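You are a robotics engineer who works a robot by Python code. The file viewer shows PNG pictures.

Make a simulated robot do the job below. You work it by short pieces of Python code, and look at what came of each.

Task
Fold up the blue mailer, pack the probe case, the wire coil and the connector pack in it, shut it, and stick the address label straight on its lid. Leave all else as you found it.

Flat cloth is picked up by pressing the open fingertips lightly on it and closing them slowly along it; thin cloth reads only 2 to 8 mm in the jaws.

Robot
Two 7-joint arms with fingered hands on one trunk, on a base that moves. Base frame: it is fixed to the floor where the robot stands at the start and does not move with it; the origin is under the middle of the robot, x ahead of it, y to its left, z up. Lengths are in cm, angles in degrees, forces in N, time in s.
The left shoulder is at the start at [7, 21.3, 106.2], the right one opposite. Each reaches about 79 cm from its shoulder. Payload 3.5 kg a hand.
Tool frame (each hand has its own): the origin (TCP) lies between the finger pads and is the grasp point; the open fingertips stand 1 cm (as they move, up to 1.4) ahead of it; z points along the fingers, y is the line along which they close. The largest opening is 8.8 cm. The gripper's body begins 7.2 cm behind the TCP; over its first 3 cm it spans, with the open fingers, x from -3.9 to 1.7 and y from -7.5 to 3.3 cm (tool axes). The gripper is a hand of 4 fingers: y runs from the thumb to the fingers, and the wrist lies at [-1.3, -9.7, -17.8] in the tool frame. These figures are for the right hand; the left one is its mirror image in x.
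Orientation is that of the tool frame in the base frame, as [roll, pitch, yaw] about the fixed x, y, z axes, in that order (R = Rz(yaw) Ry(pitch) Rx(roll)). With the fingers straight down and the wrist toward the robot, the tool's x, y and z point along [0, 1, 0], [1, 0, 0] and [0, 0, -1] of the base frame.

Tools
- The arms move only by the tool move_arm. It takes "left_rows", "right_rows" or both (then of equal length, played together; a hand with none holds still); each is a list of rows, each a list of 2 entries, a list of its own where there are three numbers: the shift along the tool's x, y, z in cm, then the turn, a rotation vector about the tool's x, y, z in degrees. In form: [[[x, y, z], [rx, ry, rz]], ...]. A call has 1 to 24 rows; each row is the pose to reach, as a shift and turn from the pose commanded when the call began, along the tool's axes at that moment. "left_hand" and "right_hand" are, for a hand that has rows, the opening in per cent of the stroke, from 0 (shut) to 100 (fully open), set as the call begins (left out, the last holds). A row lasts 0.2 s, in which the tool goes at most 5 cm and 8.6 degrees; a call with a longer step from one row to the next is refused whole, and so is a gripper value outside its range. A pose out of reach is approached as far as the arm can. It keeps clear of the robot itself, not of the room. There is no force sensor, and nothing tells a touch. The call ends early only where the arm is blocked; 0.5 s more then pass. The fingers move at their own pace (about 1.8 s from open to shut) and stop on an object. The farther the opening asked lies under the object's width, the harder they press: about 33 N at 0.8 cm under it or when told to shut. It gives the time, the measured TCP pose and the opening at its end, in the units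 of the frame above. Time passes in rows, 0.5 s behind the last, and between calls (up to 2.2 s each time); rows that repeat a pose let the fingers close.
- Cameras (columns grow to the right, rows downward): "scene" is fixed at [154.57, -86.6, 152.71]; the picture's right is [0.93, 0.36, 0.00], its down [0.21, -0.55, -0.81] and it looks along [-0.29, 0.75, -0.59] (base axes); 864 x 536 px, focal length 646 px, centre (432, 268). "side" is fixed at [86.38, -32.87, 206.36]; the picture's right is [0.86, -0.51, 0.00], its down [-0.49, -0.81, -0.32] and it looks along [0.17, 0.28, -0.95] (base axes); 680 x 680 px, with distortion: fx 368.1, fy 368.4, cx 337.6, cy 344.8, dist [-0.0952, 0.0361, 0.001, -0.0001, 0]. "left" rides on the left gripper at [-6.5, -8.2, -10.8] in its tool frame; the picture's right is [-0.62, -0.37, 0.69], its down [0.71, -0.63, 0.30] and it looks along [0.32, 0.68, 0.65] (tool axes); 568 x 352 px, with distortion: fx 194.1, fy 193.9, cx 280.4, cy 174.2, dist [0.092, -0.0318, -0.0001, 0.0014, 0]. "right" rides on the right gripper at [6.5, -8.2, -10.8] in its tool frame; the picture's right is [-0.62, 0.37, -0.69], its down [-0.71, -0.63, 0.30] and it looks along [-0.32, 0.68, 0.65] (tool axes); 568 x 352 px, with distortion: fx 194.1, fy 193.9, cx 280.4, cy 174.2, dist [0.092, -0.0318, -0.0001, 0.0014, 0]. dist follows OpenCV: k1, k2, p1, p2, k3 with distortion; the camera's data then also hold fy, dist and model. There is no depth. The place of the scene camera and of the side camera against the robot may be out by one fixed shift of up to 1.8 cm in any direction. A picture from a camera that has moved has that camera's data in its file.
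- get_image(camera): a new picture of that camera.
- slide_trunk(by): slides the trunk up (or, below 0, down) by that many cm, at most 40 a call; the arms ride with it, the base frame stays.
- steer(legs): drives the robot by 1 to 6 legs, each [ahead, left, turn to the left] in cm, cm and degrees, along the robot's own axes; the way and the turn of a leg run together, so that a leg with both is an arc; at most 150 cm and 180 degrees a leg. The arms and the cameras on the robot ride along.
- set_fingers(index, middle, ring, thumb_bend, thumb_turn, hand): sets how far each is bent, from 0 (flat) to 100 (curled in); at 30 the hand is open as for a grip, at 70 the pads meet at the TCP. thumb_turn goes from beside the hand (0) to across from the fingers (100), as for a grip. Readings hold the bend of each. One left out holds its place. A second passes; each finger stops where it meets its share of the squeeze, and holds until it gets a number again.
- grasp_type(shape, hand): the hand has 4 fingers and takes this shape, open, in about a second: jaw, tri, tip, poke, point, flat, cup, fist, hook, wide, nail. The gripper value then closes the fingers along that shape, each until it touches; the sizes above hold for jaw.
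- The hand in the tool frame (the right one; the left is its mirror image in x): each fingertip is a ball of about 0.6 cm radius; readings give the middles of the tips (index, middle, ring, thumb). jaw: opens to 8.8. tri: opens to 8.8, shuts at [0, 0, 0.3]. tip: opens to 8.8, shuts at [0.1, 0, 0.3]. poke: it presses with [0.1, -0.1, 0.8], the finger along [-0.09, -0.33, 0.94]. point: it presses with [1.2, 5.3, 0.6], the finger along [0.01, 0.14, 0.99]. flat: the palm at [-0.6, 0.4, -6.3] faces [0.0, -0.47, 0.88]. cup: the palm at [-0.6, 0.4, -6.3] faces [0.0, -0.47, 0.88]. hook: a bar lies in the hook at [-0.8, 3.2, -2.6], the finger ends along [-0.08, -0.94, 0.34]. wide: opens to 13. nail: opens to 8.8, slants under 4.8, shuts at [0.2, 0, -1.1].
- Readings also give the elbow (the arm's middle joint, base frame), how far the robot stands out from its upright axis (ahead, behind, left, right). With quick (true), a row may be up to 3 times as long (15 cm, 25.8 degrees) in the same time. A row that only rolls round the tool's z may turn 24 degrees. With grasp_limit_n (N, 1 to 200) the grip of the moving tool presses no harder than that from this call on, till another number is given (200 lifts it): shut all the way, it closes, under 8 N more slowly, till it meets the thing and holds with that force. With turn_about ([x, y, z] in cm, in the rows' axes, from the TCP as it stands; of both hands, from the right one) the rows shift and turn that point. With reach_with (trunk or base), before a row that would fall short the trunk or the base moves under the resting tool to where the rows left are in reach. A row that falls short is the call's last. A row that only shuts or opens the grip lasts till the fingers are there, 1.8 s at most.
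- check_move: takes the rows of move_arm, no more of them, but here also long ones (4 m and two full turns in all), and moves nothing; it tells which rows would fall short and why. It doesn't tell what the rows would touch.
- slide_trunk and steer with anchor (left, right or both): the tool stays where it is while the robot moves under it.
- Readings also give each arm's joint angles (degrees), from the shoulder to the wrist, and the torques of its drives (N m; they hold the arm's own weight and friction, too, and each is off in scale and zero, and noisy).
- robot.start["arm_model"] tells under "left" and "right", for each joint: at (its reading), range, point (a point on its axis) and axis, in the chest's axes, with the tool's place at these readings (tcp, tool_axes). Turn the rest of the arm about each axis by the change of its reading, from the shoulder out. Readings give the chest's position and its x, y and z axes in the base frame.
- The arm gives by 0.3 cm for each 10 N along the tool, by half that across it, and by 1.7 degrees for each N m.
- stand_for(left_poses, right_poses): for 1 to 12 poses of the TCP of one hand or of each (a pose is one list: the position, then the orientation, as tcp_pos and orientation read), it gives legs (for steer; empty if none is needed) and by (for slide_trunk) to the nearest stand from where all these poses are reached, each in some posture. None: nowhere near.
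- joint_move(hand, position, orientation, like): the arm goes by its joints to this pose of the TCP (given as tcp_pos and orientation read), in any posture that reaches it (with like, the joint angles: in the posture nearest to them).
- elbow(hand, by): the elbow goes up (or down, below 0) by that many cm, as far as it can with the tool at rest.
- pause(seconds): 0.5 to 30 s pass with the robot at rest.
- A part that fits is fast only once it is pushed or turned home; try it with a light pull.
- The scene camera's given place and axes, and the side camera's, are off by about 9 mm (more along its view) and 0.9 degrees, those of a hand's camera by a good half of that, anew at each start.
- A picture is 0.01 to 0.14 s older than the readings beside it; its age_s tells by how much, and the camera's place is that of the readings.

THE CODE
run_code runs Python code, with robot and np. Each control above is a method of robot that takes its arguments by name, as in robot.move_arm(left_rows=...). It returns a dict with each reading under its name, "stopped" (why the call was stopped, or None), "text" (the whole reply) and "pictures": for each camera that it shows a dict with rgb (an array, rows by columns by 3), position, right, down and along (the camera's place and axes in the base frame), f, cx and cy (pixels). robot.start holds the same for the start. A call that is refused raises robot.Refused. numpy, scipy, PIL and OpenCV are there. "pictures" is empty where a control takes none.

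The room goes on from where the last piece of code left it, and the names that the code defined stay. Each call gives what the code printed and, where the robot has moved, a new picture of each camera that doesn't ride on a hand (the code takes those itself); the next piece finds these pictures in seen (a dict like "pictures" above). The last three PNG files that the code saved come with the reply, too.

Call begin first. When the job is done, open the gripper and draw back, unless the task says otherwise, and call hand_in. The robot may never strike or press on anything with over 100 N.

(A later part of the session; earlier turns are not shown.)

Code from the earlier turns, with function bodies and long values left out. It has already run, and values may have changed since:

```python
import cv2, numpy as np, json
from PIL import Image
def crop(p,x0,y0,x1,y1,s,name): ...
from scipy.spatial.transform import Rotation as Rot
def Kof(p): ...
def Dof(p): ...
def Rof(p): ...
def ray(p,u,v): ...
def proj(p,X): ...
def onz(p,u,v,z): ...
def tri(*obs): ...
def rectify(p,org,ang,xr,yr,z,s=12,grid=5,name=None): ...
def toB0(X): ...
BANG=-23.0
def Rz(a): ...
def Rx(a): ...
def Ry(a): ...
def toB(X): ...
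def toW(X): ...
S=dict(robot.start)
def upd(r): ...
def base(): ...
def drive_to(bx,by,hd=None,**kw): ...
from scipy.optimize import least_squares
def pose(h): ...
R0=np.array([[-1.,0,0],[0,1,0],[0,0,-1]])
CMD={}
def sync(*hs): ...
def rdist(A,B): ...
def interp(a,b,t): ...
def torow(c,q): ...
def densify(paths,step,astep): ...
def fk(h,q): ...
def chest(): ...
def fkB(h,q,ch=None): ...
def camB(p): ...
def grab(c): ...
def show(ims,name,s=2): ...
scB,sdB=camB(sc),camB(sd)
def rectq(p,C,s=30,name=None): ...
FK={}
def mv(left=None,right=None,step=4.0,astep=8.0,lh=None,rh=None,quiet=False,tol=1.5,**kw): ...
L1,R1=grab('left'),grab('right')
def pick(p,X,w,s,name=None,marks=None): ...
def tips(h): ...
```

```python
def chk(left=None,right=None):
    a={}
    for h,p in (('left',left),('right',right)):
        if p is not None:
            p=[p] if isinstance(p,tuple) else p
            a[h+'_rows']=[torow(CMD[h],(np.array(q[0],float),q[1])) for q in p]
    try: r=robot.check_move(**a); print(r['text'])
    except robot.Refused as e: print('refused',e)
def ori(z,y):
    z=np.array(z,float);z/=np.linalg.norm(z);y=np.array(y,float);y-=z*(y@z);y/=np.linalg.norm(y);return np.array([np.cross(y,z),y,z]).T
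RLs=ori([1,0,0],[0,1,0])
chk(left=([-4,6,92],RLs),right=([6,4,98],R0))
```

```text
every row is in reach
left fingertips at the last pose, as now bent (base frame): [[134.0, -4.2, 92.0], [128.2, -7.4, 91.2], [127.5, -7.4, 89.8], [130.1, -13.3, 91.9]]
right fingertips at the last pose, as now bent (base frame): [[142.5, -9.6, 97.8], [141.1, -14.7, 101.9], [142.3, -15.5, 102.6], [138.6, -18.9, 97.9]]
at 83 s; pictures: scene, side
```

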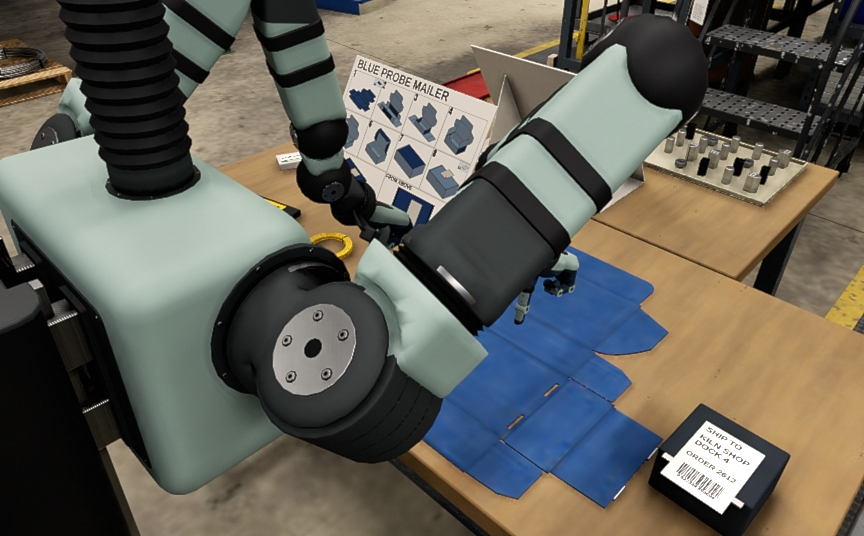

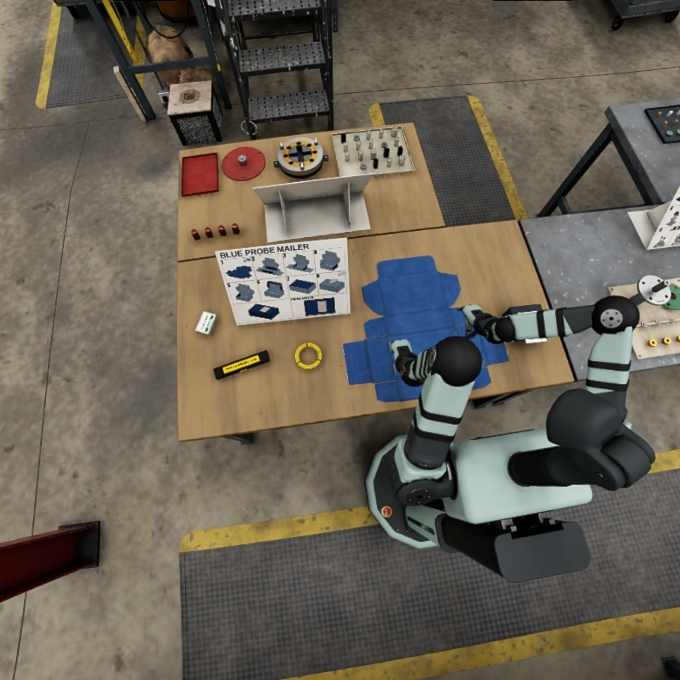

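```python
mv(left=[([-10,4,96],RLs),([-4,6,92],RLs)],right=([3,1,98],R0))
ims=[]
for g in (100,55,30,0):
    mv(right=[(None,None)]*6,rh=g,quiet=True); print(g,S['right_gripper_width'],S['right_bend'],S['right_fingertips'])
    a=grab('left'); ims.append(pick(a,pose('right')[0]+[0,0,3],100,3.5,marks=tips('right')))
Image.fromarray(np.vstack([np.hstack(ims[:2]),np.hstack(ims[2:])])).save('a.png'); show([a,grab('right')],'b.png')
```

```text
left at [-4.17  5.7  91.99] err [-0.17 -0.3  -0.01] ang 0.0 q [76.3, 27.8, 29.4, 80.0, -69.0, 4.4, -4.7]
right at [ 2.95  1.08 98.05] err [-0.05  0.08  0.05] ang 0.4 q [129.2, 2.9, 50.1, 118.1, 53.2, 17.6, 19.0]
100 8.29 [31.0, 93.0, 95.0, 30.0, 97.0] [[0.01, 4.87, 0.25], [-0.67, -0.28, -3.87], [-2.13, -0.62, -4.58], [-0.03, -5.03, 0.07]]
55 4.89 [54.0, 93.0, 95.0, 38.0, 100.0] [[0.06, 3.07, -0.98], [-0.67, -0.28, -3.87], [-2.13, -0.62, -4.58], [0.1, -3.11, -1.13]]
30 2.61 [70.0, 93.0, 95.0, 50.0, 100.0] [[0.2, 1.85, -0.94], [-0.73, -0.29, -3.98], [-2.13, -0.62, -4.58], [0.07, -1.99, -1.06]]
0 0.0 [76.0, 99.0, 100.0, 55.0, 100.0] [[0.42, 0.2, -1.18], [-0.72, -0.24, -4.69], [-2.16, -0.58, -5.35], [0.19, -0.45, -1.08]]
at 96 s; pictures: scene, side, a.png, b.png
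```

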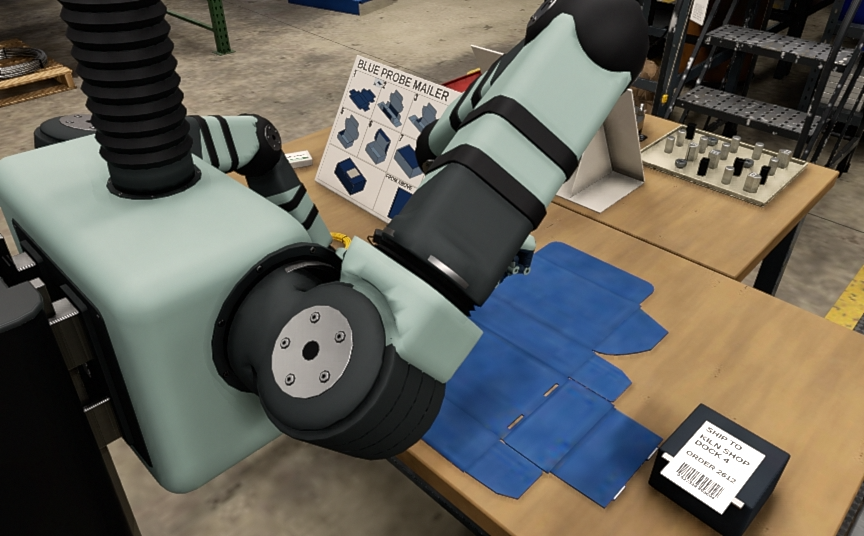

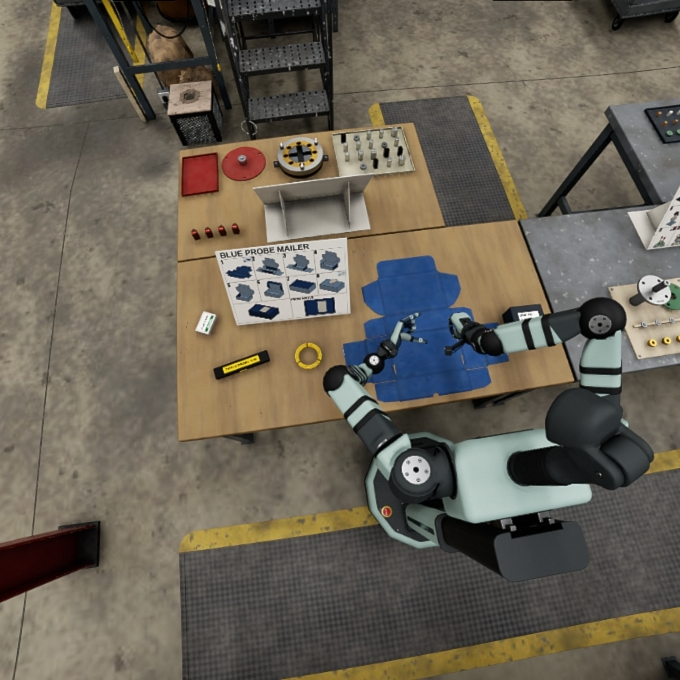

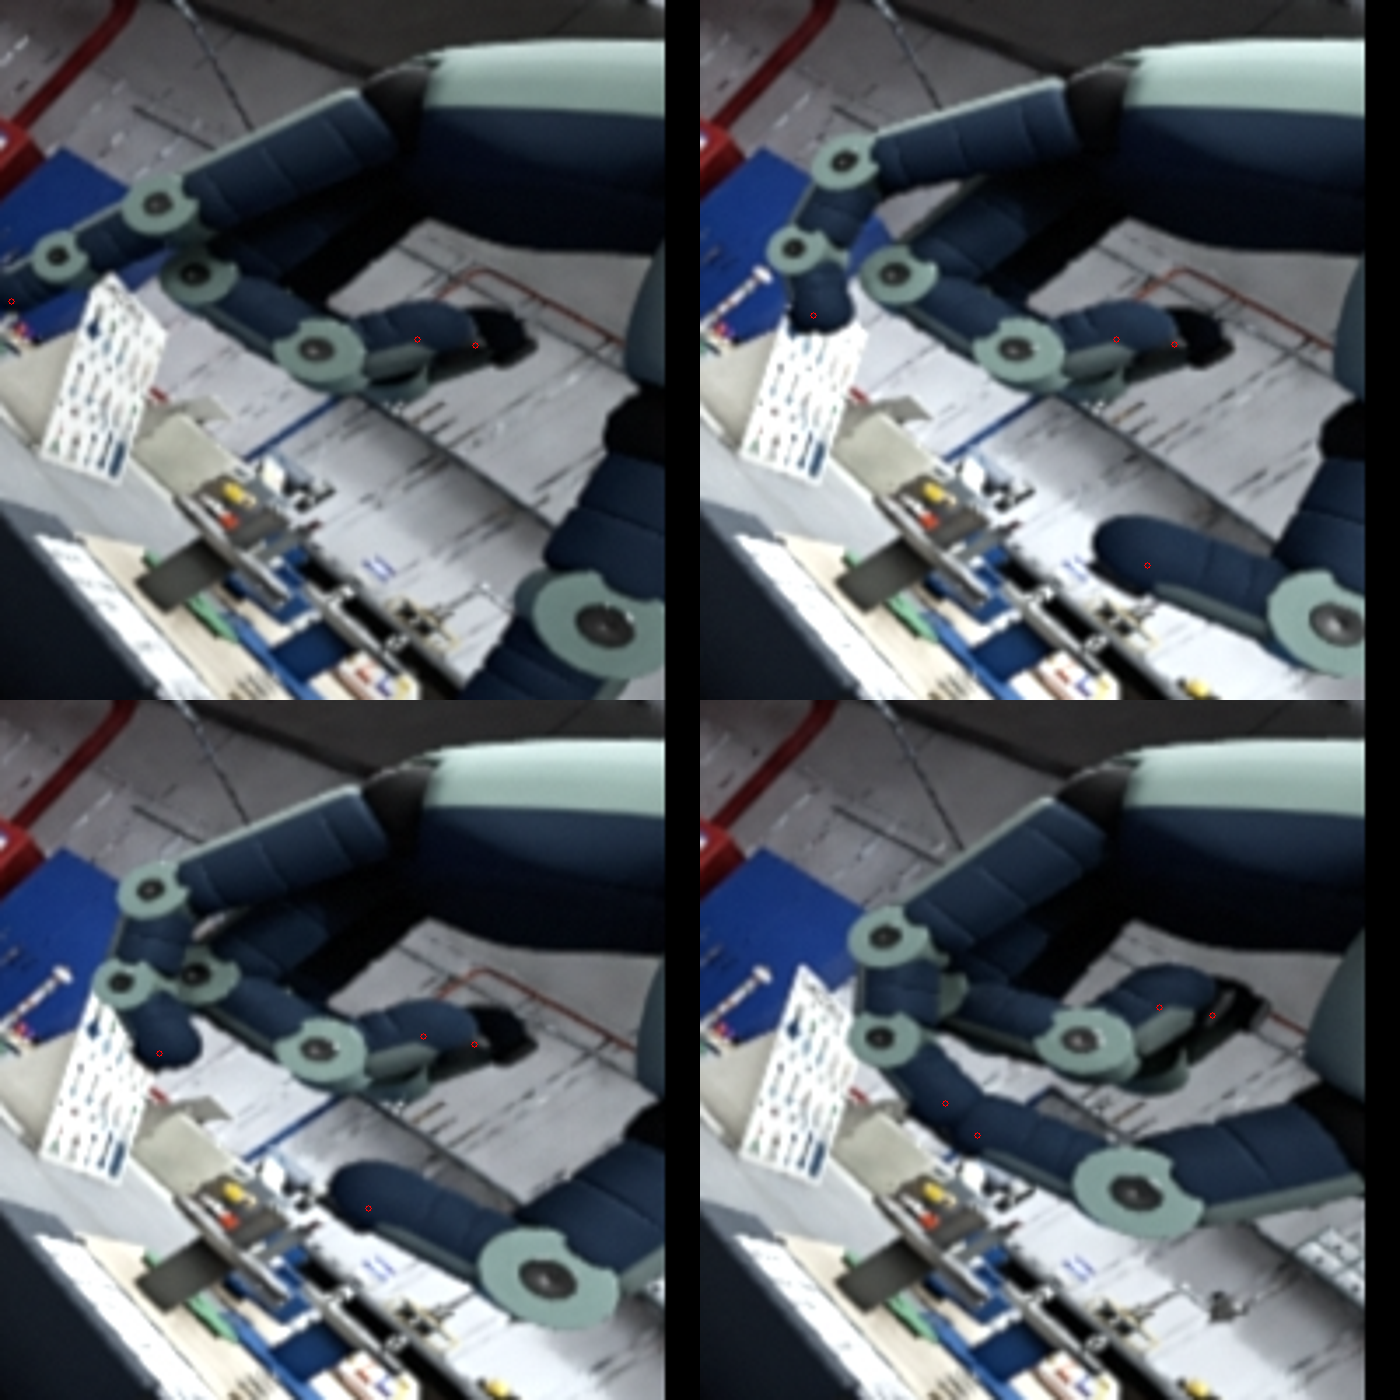

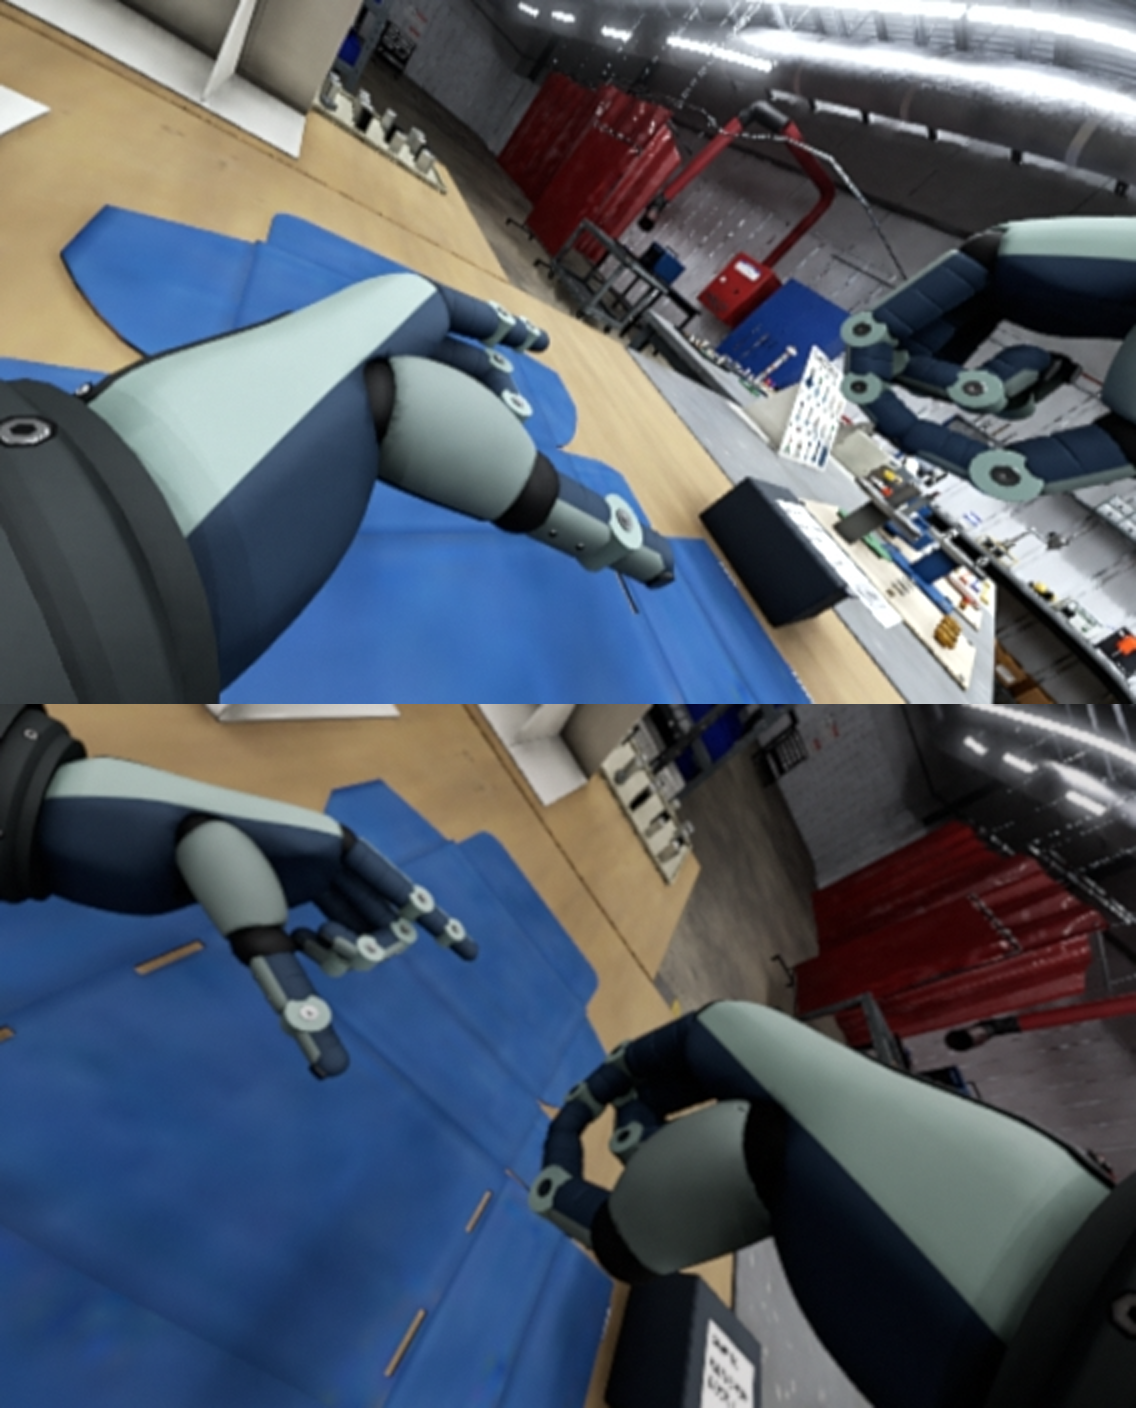

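```python
CAL=[('left',L1,None),('right',R1,None)]
def grab_raw(c):
    p=camB(robot.get_image(camera=c)['pictures'][c]); p['name']=c; return p
L1['name']='left';R1['name']='right';scB['name']='scene';sdB['name']='side'
VIEWS=[scB,sdB,L1,R1,grab_raw('left'),grab_raw('right')]
upd(robot.grasp_type(shape='fist',hand='left'));upd(robot.grasp_type(shape='fist',hand='right'))
for (pl,Rl),(pr,Rr) in [(([-12,-4,100],Rz(-30)@R0),([14,-4,100],Rz(30)@R0)),
                        (([-10,0,90],Rz(-60)@R0),([12,0,90],Rz(60)@R0)),
                        (([-12,-6,92],Ry(-40)@R0),([12,-6,92],Ry(40)@R0)),
                        (([-10,8,100],Rx(-15)@R0),([10,8,100],Rx(-15)@R0))]:
    try:
        mv(left=(pl,Rl),right=(pr,Rr))
    except RuntimeError: pass
    upd(robot.pause(seconds=0.5))
    VIEWS+=[grab_raw('left'),grab_raw('right')]
Image.fromarray(np.vstack([np.hstack([VIEWS[i]['rgb'],VIEWS[i+1]['rgb']]) for i in range(6,14,2)])).save('a.png')
```

```text
left at [-12.09  -4.39  99.88] err [-0.09 -0.39 -0.12] ang 0.5 q [152.7, -2.3, 3.3, 137.2, -16.3, 19.8, -26.8]
right at [14.02 -3.93 99.91] err [ 0.02  0.07 -0.09] ang 0.2 q [141.1, 41.1, 32.9, 137.0, 28.2, 18.2, -40.5]
left at [-10.01  -0.29  90.09] err [-0.01 -0.29  0.09] ang 0.5 q [125.6, 2.3, -0.4, 113.2, -31.4, 7.5, -61.9]
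right at [12.04  0.09 89.95] err [ 0.04  0.09 -0.05] ang 0.4 q [117.5, 37.1, 31.1, 113.3, 6.8, 1.3, -82.7]
left at [-12.21  -6.31  91.93] err [-0.21 -0.31 -0.07] ang 0.6 q [117.6, 32.7, -0.5, 134.2, -43.5, 32.3, -39.1]
right at [11.88 -6.01 92.1 ] err [-0.12 -0.01  0.1 ] ang 0.3 q [103.9, 64.7, 34.2, 133.7, -8.2, 27.7, -47.1]
left at [-9.96  7.74 99.9 ] err [ 0.04 -0.26 -0.1 ] ang 0.2 q [140.5, -10.8, 10.9, 99.4, 5.5, -16.5, 12.9]
right at [ 9.87  8.04 99.92] err [-0.13  0.04 -0.08] ang 0.4 q [126.6, 14.5, 45.4, 95.6, 47.7, -8.5, -11.1]
at 114 s; pictures: scene, side, a.png
```

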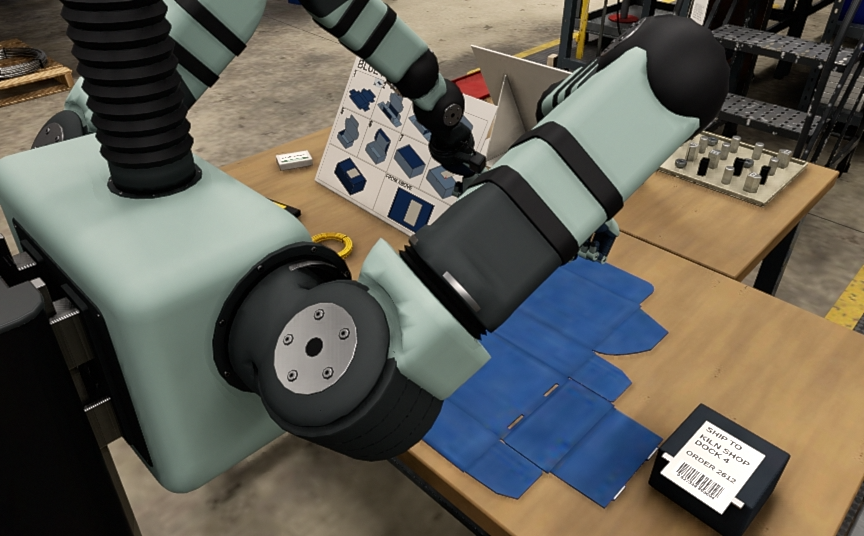

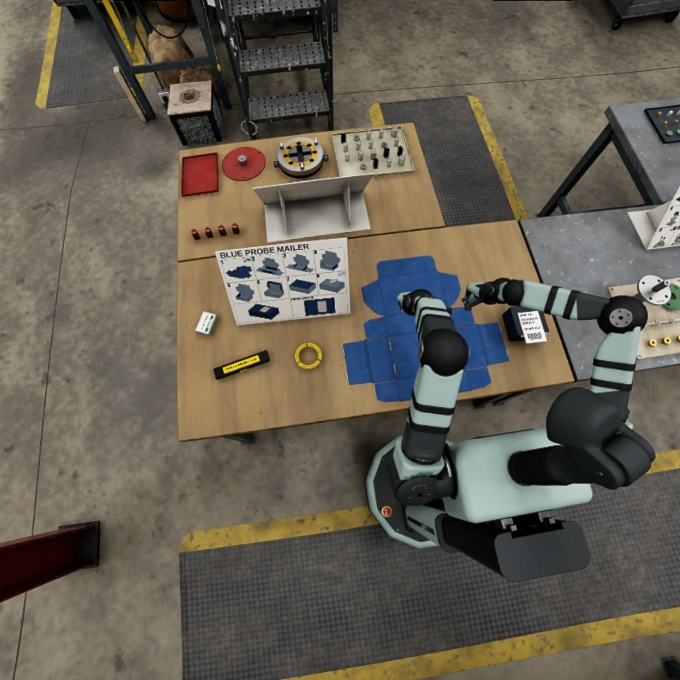

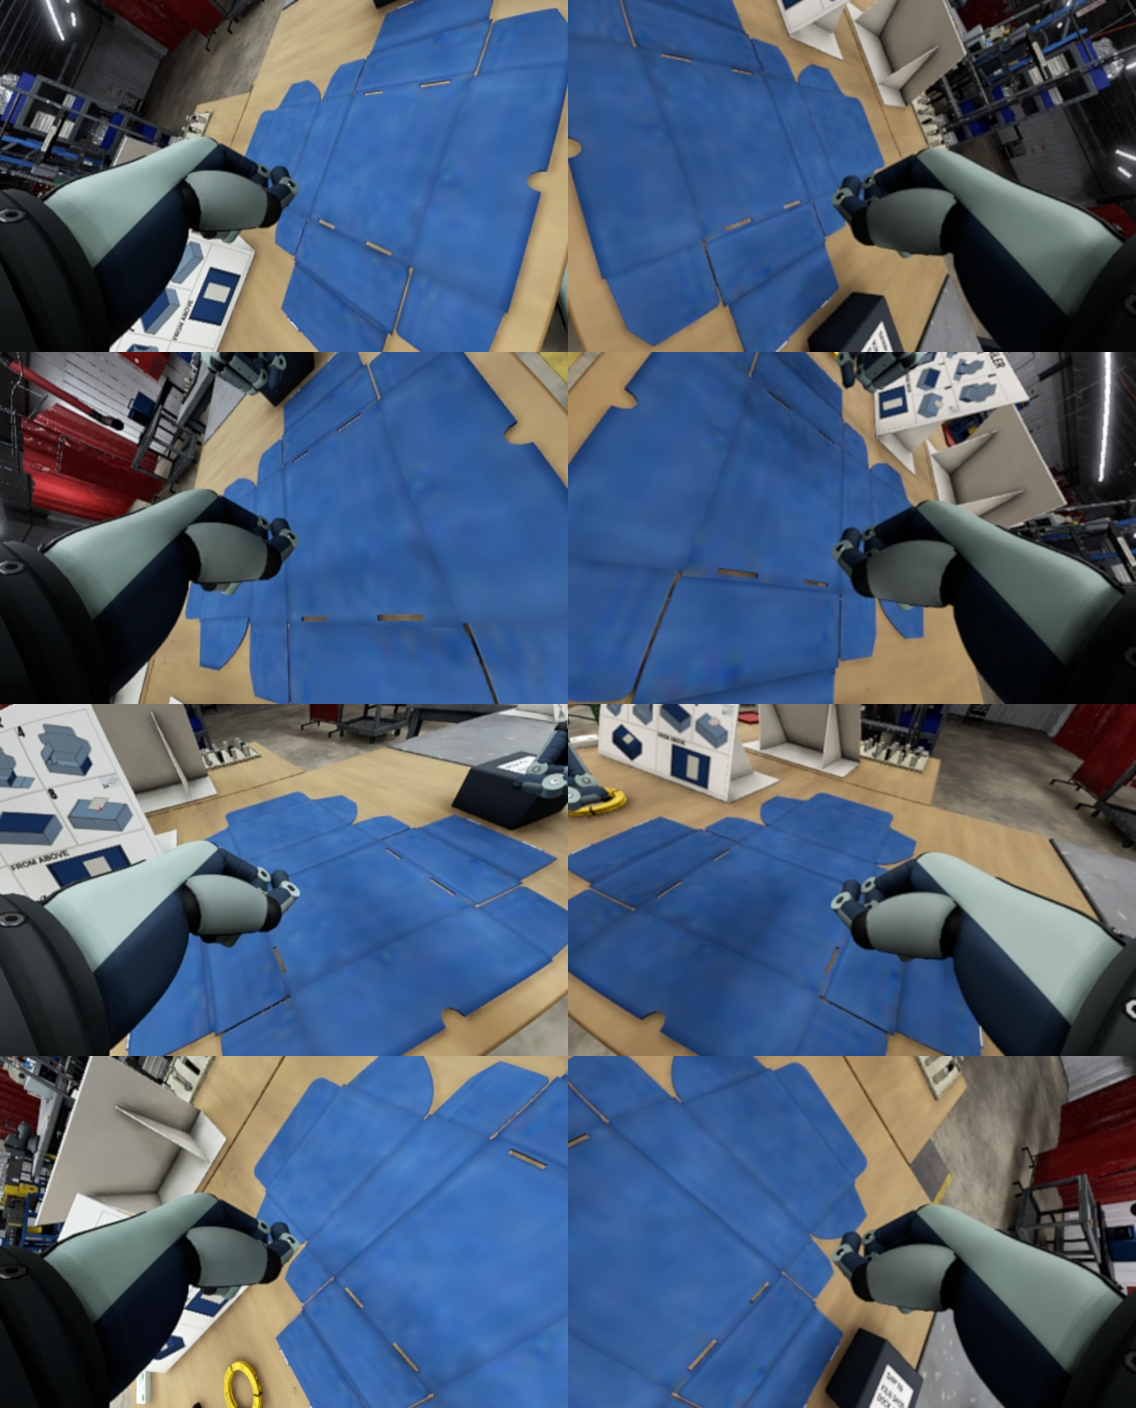

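```python
from scipy.ndimage import map_coordinates, gaussian_filter
def corr(p,c):
    q=dict(p); R=Rof(p); q['position']=p['position']+R.T@c[:3]
    R2=Rot.from_rotvec(np.radians(c[3:6])).as_matrix()@R
    q['right'],q['down'],q['along']=R2; return q
def fproj(p,W):
    cam=(np.atleast_2d(W)-p['position'])@Rof(p).T
    x=cam[:,0]/cam[:,2];y=cam[:,1]/cam[:,2];k=Dof(p);r2=x*x+y*y
    rad=1+k[0]*r2+k[1]*r2**2
    xd=x*rad+2*k[2]*x*y+k[3]*(r2+2*x*x); yd=y*rad+k[2]*(r2+2*y*y)+2*k[3]*x*y
    K=Kof(p); uv=np.stack([K[0,0]*xd+K[0,2],K[1,1]*yd+K[1,2]],1)
    uv[(cam[:,2]<=0.5)|(r2>3.0)]=np.nan
    return uv
V0=np.array([(1.5,-16),(12.6,-16),(13.2,-15.8),(18.1,-15.4),(20.5,-14.2),(20.5,-8.7),(21.8,-7.85),(29.15,-7.6),(29.15,7.6),(21.8,7.85),(20.5,8.7),(20.5,14.2),(18.1,15.3),(14,15.6),(18.8,22.7),(18.8,28.7),(12.3,30.9),(11.5,32),(11.5,36.8),(9.5,38.8),(0,38.8)])
SEG=[(0,1),(2,3),(3,4),(4,5),(6,7),(7,8),(8,9),(10,11),(11,12),(12,13),(14,15),(15,16),(17,18),(19,20)]
samp=[]
for a,b in SEG:
    L=np.linalg.norm(V0[a]-V0[b])
    for t in np.arange(0.5,L-0.4,0.7)/L:
        if (a,b)==(7,8) and 2.2<abs(-7.6+15.2*t)<6.3: continue
        for sg in (1,-1): samp.append((a,b,t,sg))
sa,sb,st,ss=map(np.array,zip(*samp))
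names=['scene','side','left','right']
nV=len(VIEWS)
def unpack(x): return x[:4],x[4:28].reshape(4,6),V0+x[28:28+V0.size].reshape(-1,2),x[28+V0.size:].reshape(nV,6)
def model(bp,V,off=0):
    d=V[sb]-V[sa]; n=np.stack([d[:,1],-d[:,0]],1); n/=np.linalg.norm(n,axis=1)[:,None]
    q=V[sa]+d*st[:,None]+n*off; q[:,0]*=ss
    return np.c_[q,np.zeros(len(q))]@Rz(bp[2]).T+[bp[0],bp[1],bp[3]]
def getcam(i,cc,pv): return corr(corr(VIEWS[i],cc[names.index(VIEWS[i]['name'])]),pv[i])
x=np.zeros(28+V0.size+6*nV); x[:4]=[-1.3,-0.1,0,80.2]
x[4:10][:3]=Rof(scB)@np.array([-1.3,0,0]); x[10:13]=Rof(sdB)@np.array([-1.3,-1.2,0])
sig=np.r_[[10,10,10,10],[1.2]*3,[0.6]*3,[1.2]*3,[0.6]*3,([0.35]*3+[0.4]*3)*2,[0.2]*V0.size,([0.07]*3+[0.12]*3)*nV]
x0=np.zeros_like(x);x0[:4]=x[:4]
for it,W in enumerate((9,6,4,3)):
    bp,cc,V,pv=unpack(x); obs=[]
    for i in range(nV):
        c=getcam(i,cc,pv); u=fproj(c,model(bp,V)); u2=fproj(c,model(bp,V,0.2))
        # image normal
        Vt=model(bp,V); d=V[sb]-V[sa]; d/=np.linalg.norm(d,axis=1)[:,None]; d[:,0]*=ss; ut=fproj(c,Vt+0.2*np.c_[d,np.zeros(len(d))])-u
        n=np.stack([ut[:,1],-ut[:,0]],1); n/=np.linalg.norm(n,axis=1)[:,None]; n*=np.sign(((u2-u)*n).sum(1))[:,None]
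        im=VIEWS[i]['rgb'].astype(float); H,Wd=im.shape[:2]; ts=np.arange(-W,W+.01,.25); o=[]
        for j in range(len(u)):
            if not(np.isfinite(u[j]).all() and np.isfinite(n[j]).all() and W<u[j,0]<Wd-W and W<u[j,1]<H-W): continue
            pts=u[j]+ts[:,None]*n[j]; rr=map_coordinates(im[...,0],pts[:,::-1].T,order=1); bb=map_coordinates(im[...,2],pts[:,::-1].T,order=1)
            if bb[0]-rr[0]>40 and bb[0]>90 and rr[-1]-bb[-1]>25 and rr[-1]>110:
                g=rr-(rr[0]+rr[-1])/2; k=np.where((g[:-1]<0)&(g[1:]>=0))[0]
                if len(k)==1: k=k[0]; o.append((j,*(u[j]+n[j]*(ts[k]+.25*g[k]/(g[k]-g[k+1]))),*n[j]))
        obs.append(np.array(o).reshape(-1,5))
    def res(x):
        bp,cc,V,pv=unpack(x); M=model(bp,V); out=[]
        for i,o in enumerate(obs):
            if len(o): out.append(np.nan_to_num(((fproj(getcam(i,cc,pv),M[o[:,0].astype(int)])-o[:,1:3])*o[:,3:5]).sum(1))/1.0)
        return np.concatenate(out+[(x-x0)/sig])
    sol=least_squares(res,x,loss='soft_l1',x_scale=sig,max_nfev=15); x=sol.x
    print([len(o) for o in obs],np.sqrt(np.mean(sol.fun[:-len(x)]**2)),x[:4])
bp,cc,V,pv=unpack(x); print(cc);print(V);print(pv.std(0))
CC=dict(zip(names,cc))
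def grab(c):
    p=corr(camB(robot.get_image(camera=c)['pictures'][c]),CC[c]); p['name']=c; return p
rectify(getcam(0,cc,pv),bp[:2],bp[2],(-31,31),(-20,41),bp[3],s=22,grid=2,name='a.png');
rectify(getcam(6,cc,pv),bp[:2],bp[2],(-31,31),(-20,20),bp[3],s=22,grid=2,name='b.png');
```

```text
[217, 173, 96, 77, 67, 62, 116, 123, 78, 88, 120, 129, 87, 78] 0.28877846975213406 [-1.24  0.18  0.47 80.42]
[219, 213, 106, 77, 82, 62, 129, 124, 85, 90, 128, 130, 93, 83] 0.1831749762622243 [-1.24  0.2   0.45 80.41]
[218, 216, 108, 78, 88, 62, 135, 126, 88, 93, 134, 135, 95, 87] 0.13340268094383748 [-1.24  0.2   0.44 80.41]
[220, 218, 110, 78, 89, 62, 136, 127, 92, 95, 137, 136, 100, 88] 0.13473623071491833 [-1.24  0.2   0.44 80.41]
[[-0.15 -0.34  1.02 -0.25  0.32  0.18]
 [-0.69  0.11  0.84  0.4   0.28 -0.02]
 [-0.17  0.21 -0.02 -0.4  -0.23  0.21]
 [ 0.03 -0.54  0.37  0.04 -0.28  0.07]]
[[  1.5  -15.98]
 [ 12.6  -15.98]
 [ 13.2  -15.77]
 [ 18.04 -15.44]
 [ 20.47 -14.19]
 [ 20.48  -8.7 ]
 [ 21.8   -7.96]
 [ 29.14  -7.69]
 [ 29.13   7.54]
 [ 21.8    7.71]
 [ 20.46   8.7 ]
 [ 20.47  14.11]
 [ 18.01  15.32]
 [ 14.    15.6 ]
 [ 18.8   22.7 ]
 [ 18.81  28.74]
 [ 12.33  30.99]
 [ 11.45  32.  ]
 [ 11.46  36.8 ]
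 [  9.5   38.96]
 [  0.    38.96]]
[0.04 0.02 0.05 0.07 0.05 0.05]
at 114 s; pictures: a.png, b.png
```

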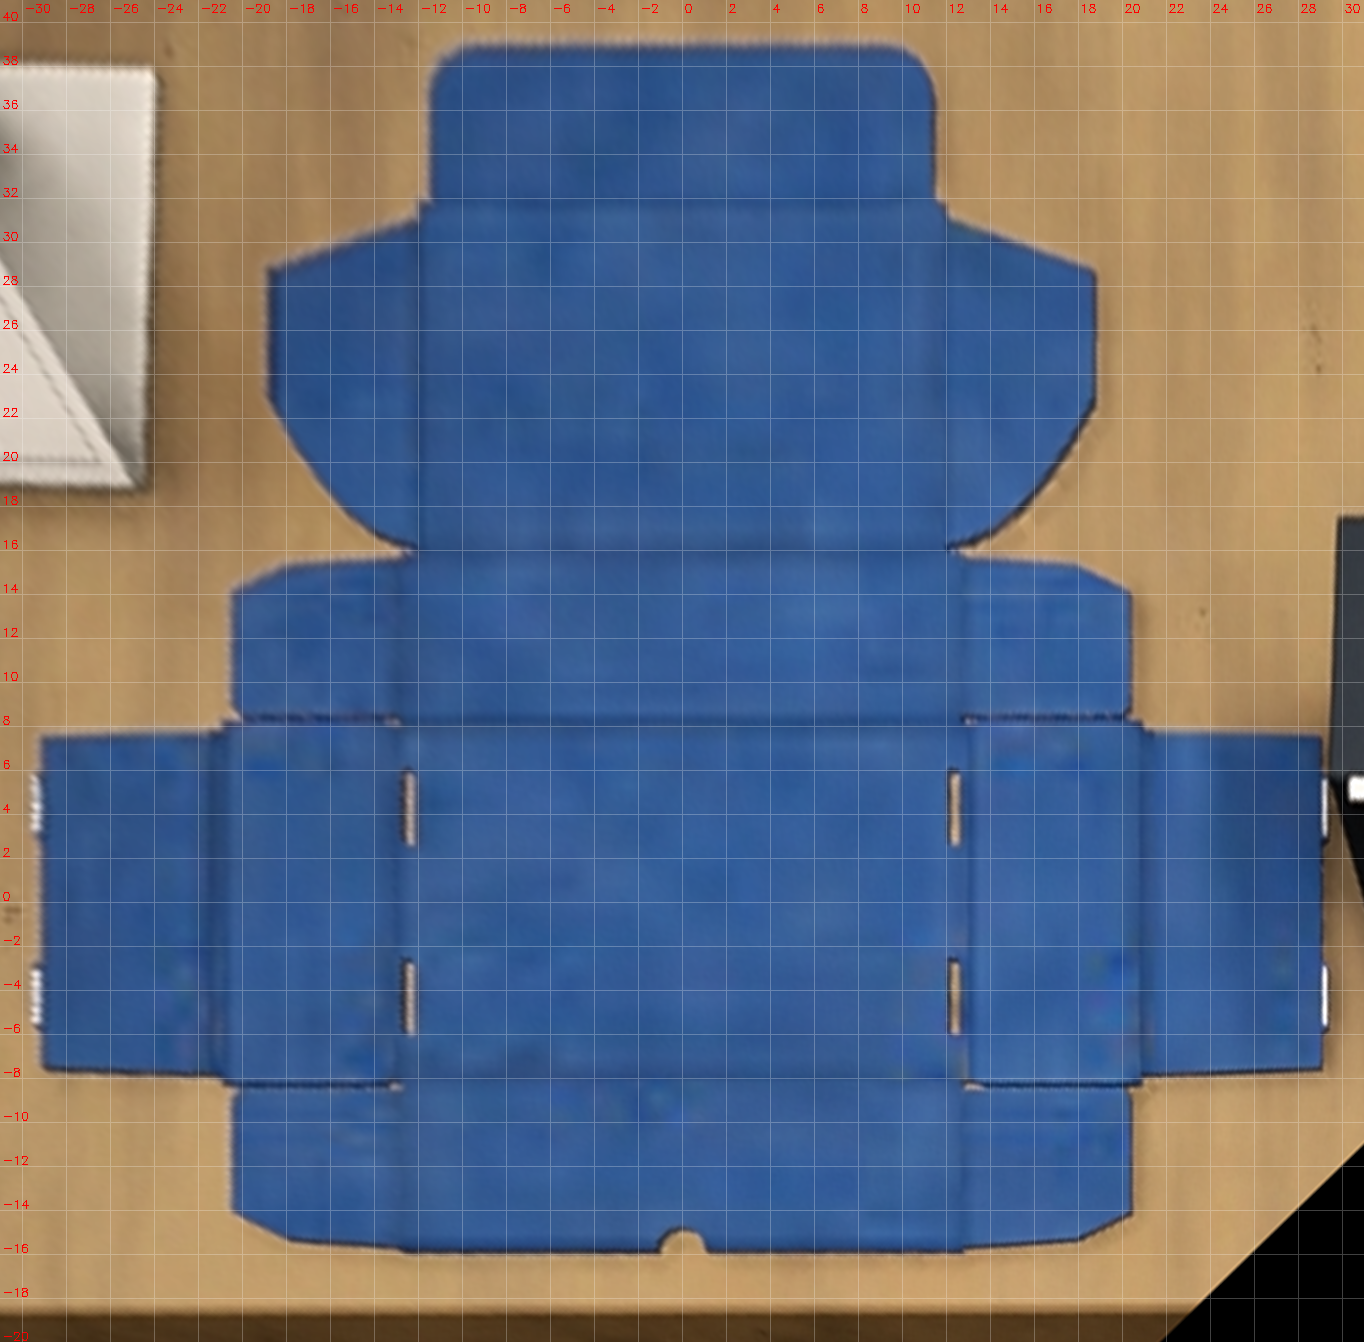

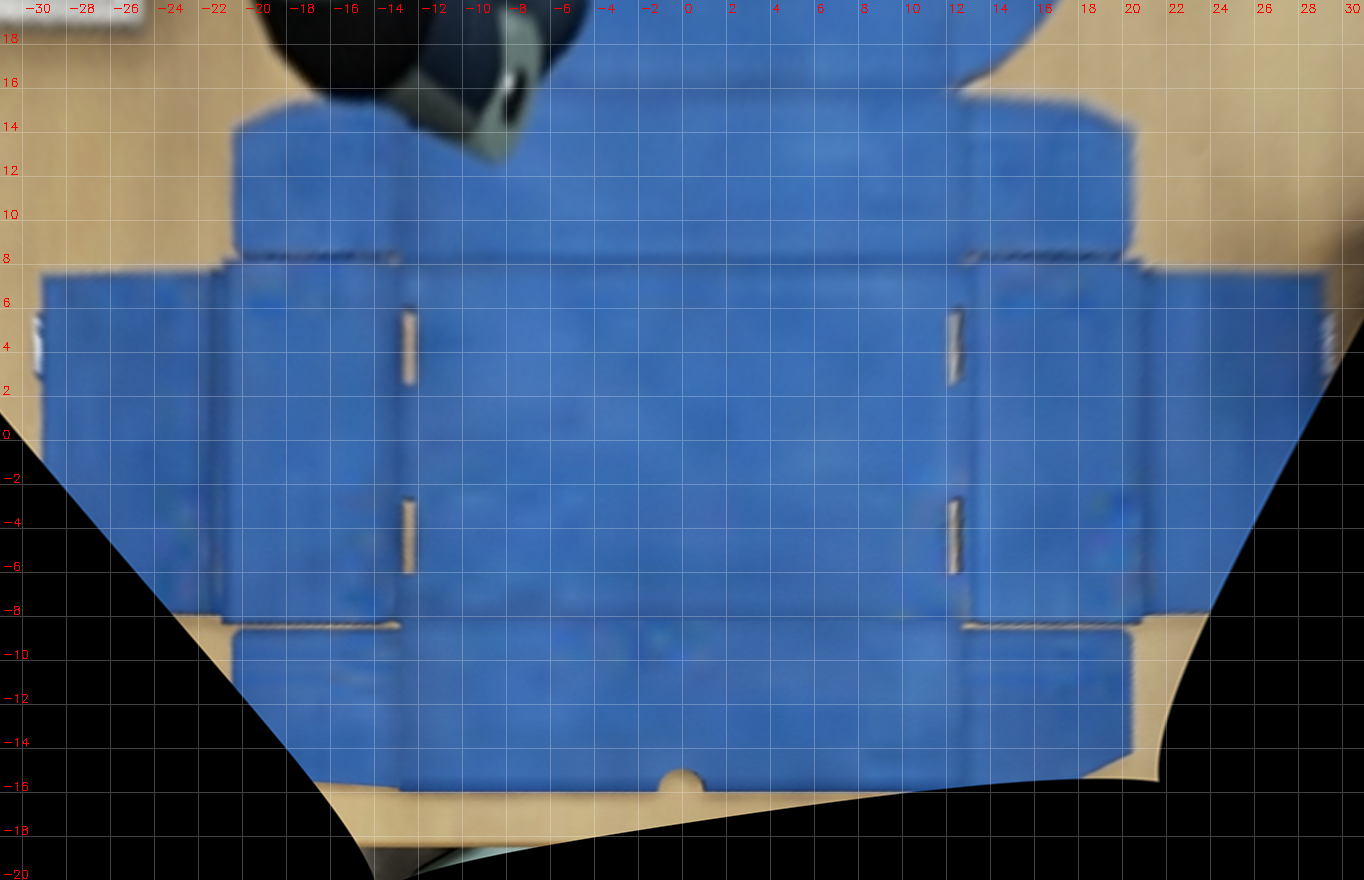

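```python
BORG=toW([bp[0],bp[1],0]); BANG=BANG+bp[2]; sync()
def grabs(): return {c:grab(c) for c in ('left','right','scene','side')}
# folding model
def T_h(p,ax,a):
    T=np.eye(4);R=Rot.from_rotvec(np.array(ax,float)*np.radians(a)).as_matrix();T[:3,:3]=R;T[:3,3]=np.array(p)-R@np.array(p);return T
HZ=0.0
PAN={'bottom':(None,None,None,[(-13.15,-8.2),(13.15,-8.2),(13.15,8.2),(-13.15,8.2)]),
 'front':('bottom',(0,-8.2,0),(-1,0,0),[(-12.8,-8.2),(-12.8,-15.95),(12.8,-15.95),(12.8,-8.2)]),
 'back':('bottom',(0,8.2,0),(1,0,0),[(-12.8,8.2),(-12.8,15.85),(12.8,15.85),(12.8,8.2)]),
 'lid':('back',(0,15.85,0),(1,0,0),[(-11.95,15.85),(-11.95,31.75),(11.95,31.75),(11.95,15.85)]),
 'tuck':('lid',(0,31.75,0),(1,0,0),[(-11.45,31.75),(-11.45,37.3),(-10.9,38.45),(-9.7,38.95),(9.7,38.95),(10.9,38.45),(11.45,37.3),(11.45,31.75)])}
for sg,n in ((1,'R'),(-1,'L')):
    m=lambda P:[(sg*a,b) for a,b in P]; ax=(0,-sg,0)
    PAN['ef'+n]=('front',(sg*12.8,0,0),ax,m([(12.8,-8.55),(20.47,-8.55),(20.47,-14.17),(18.03,-15.4),(12.8,-15.75)]))
    PAN['eb'+n]=('back',(sg*12.8,0,0),ax,m([(12.8,8.55),(20.47,8.55),(20.47,14.15),(18.03,15.35),(12.8,15.68)]))
    PAN['fl'+n]=('lid',(sg*11.95,0,0),ax,m([(11.95,16.1),(13.5,16.55),(15.2,17.8),(17.2,20.2),(18.8,22.7),(18.8,28.74),(11.95,31.1)]))
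    PAN['so'+n]=('bottom',(sg*13.15,0,0),ax,m([(13.15,-8.25),(20.85,-8.25),(20.85,8.25),(13.15,8.25)]))
    PAN['sb'+n]=('so'+n,(sg*20.85,0,0),ax,m([(20.85,-7.85),(21.55,-7.85),(21.55,7.85),(20.85,7.85)]))
    PAN['si'+n]=('sb'+n,(sg*21.55,0,0),ax,m([(21.55,-7.85),(29.14,-7.62),(29.14,7.62),(21.55,7.85)]))
ST={k:0. for k in PAN}; ST.update(x=0.,y=0.,th=0.,z=80.4)
def frames(st):
    F={}
    for k,(par,p,ax,poly) in PAN.items():
        if par is None:
            T=np.eye(4);T[:3,:3]=Rz(st['th'])@Rx(st.get('rx',0))@Ry(st.get('ry',0));T[:3,3]=[st['x'],st['y'],st['z']];F[k]=T
        else: F[k]=F[par]@T_h(p,ax,st[k])
    return F
def ppt(k,x,y,z=0,st=None): return (frames(st or ST)[k]@np.array([x,y,z,1.]))[:3]
def polys(st):
    F=frames(st); return {k:(np.c_[np.array(PAN[k][3]),np.zeros(len(PAN[k][3])),np.ones(len(PAN[k][3]))]@F[k].T)[:,:3] for k in PAN}
def virt(p,target,fov=60,W=700,H=None,up=(0,0,1)):
    H=H or W
    al=np.array(target,float)-p['position'];al/=np.linalg.norm(al)
    if abs(al[2])>0.9 and up==(0,0,1): up=(0,1,0)
    ri=np.cross(al,up);ri/=np.linalg.norm(ri);dn=np.cross(al,ri);f=W/2/np.tan(np.radians(fov/2))
    U,Vv=np.meshgrid(np.arange(W)-W/2,np.arange(H)-H/2)
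    D=(al*f+U[...,None]*ri+Vv[...,None]*dn)/f*10
    uv=np.nan_to_num(fproj(p,D.reshape(-1,3)+p['position']),nan=-20).reshape(H,W,2).astype(np.float32)
    return dict(position=p['position'],right=ri,down=dn,along=al,f=f,cx=W/2,cy=H/2,rgb=cv2.remap(p['rgb'],uv[...,0],uv[...,1],cv2.INTER_CUBIC))
def overlay(p,st=None,keys=None,marks=None,col=(255,255,0),gamma=0.8):
    im=(255*(p['rgb']/255.)**gamma).astype(np.uint8).copy()
    if st:
        for k,P_ in polys(st).items():
            if keys and k not in keys: continue
            for a,b in zip(P_,np.roll(P_,-1,0)):
                for u in fproj(p,np.linspace(a,b,max(2,int(np.linalg.norm(a-b)*2.5)))):
                    if np.isfinite(u).all() and abs(u).max()<5000: cv2.circle(im,(int(round(u[0])),int(round(u[1]))),1,col,-1)
    if marks is not None:
        for u in fproj(p,marks):
            if np.isfinite(u).all(): cv2.circle(im,(int(round(u[0])),int(round(u[1]))),4,(255,0,0),1)
    return im
def look(target=None,fov=80,st='ST',name='a.png',new=True,keys=None,span=36):
    global G
    if new: G=grabs()
    if st=='ST': st=ST
    target=np.array(target if target is not None else [ST['x'],ST['y'],84.],float); ims=[]
    global VG; VG={}
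    for c in ('left','right','side','scene'):
        fv=fov if c in('left','right') else 2*np.degrees(np.arctan(span/np.linalg.norm(G[c]['position']-target)))
        VG[c]=virt(G[c],target,fv,720,620)
        ims.append(overlay(VG[c],st,keys,np.vstack([tips('left'),tips('right')])))
    Image.fromarray(np.vstack([np.hstack(ims[:2]),np.hstack(ims[2:])])).save(name)
upd(robot.grasp_type(shape='jaw',hand='left'));upd(robot.grasp_type(shape='nail',hand='right'))
RH=Rz(-70)@R0
mv(left=([-5,3,86],RH),right=([14,-10,92],Rz(20)@R0),rh=50)
for z in (82,81.6,81.4,81.2,81.0,80.8):
    mv(left=([-5,3,z],RH),quiet=True); print(z,pose('left')[0],tips('left')[:,2],S['left_bend'],S['left_joint torques'])
look()
```

```text
left at [-5.12  3.09 86.06] err [-0.12  0.09  0.06] ang 0.2 q [115.1, -3.9, -0.8, 95.4, -35.4, 0.0, -60.1]
right at [ 14.09 -10.09  91.93] err [ 0.09 -0.09 -0.07] ang 0.5 q [122.5, 31.8, 34.1, 145.0, 31.9, 47.7, -22.7]
82 [-5.2   3.23 82.06] [81.86 81.71 82.13 81.96] [30.0, 30.0, 31.0, 34.0, 97.0] [13.7, 0.13, 0.98, -1.66, -0.72, 0.07, -0.06]
81.6 [-5.27  3.02 81.56] [81.36 81.21 81.63 81.46] [30.0, 30.0, 31.0, 34.0, 97.0] [13.32, -0.03, 0.84, -1.85, -0.82, 0.1, -0.06]
81.4 [-5.27  2.95 81.43] [81.23 81.08 81.5  81.33] [30.0, 30.0, 31.0, 34.0, 97.0] [13.45, 0.99, 0.81, -2.08, -0.82, 0.06, -0.05]
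81.2 [-5.19  2.96 81.23] [81.04 80.76 81.31 81.12] [30.0, 30.0, 31.0, 34.0, 97.0] [13.03, 0.5, 0.89, -1.97, -0.84, 0.05, -0.08]
81.0 [-5.05  3.11 81.21] [81.02 80.99 81.27 81.1 ] [30.0, 31.0, 31.0, 34.0, 97.0] [12.88, 0.07, 0.57, -2.0, -0.57, -0.01, -0.01]
80.8 [-5.04  3.24 81.19] [81.02 80.91 81.3  81.06] [30.0, 31.0, 31.0, 34.0, 97.0] [12.1, -0.69, 0.89, -1.56, 0.1, 0.04, -0.08]
at 123 s; pictures: scene, side, a.png
```

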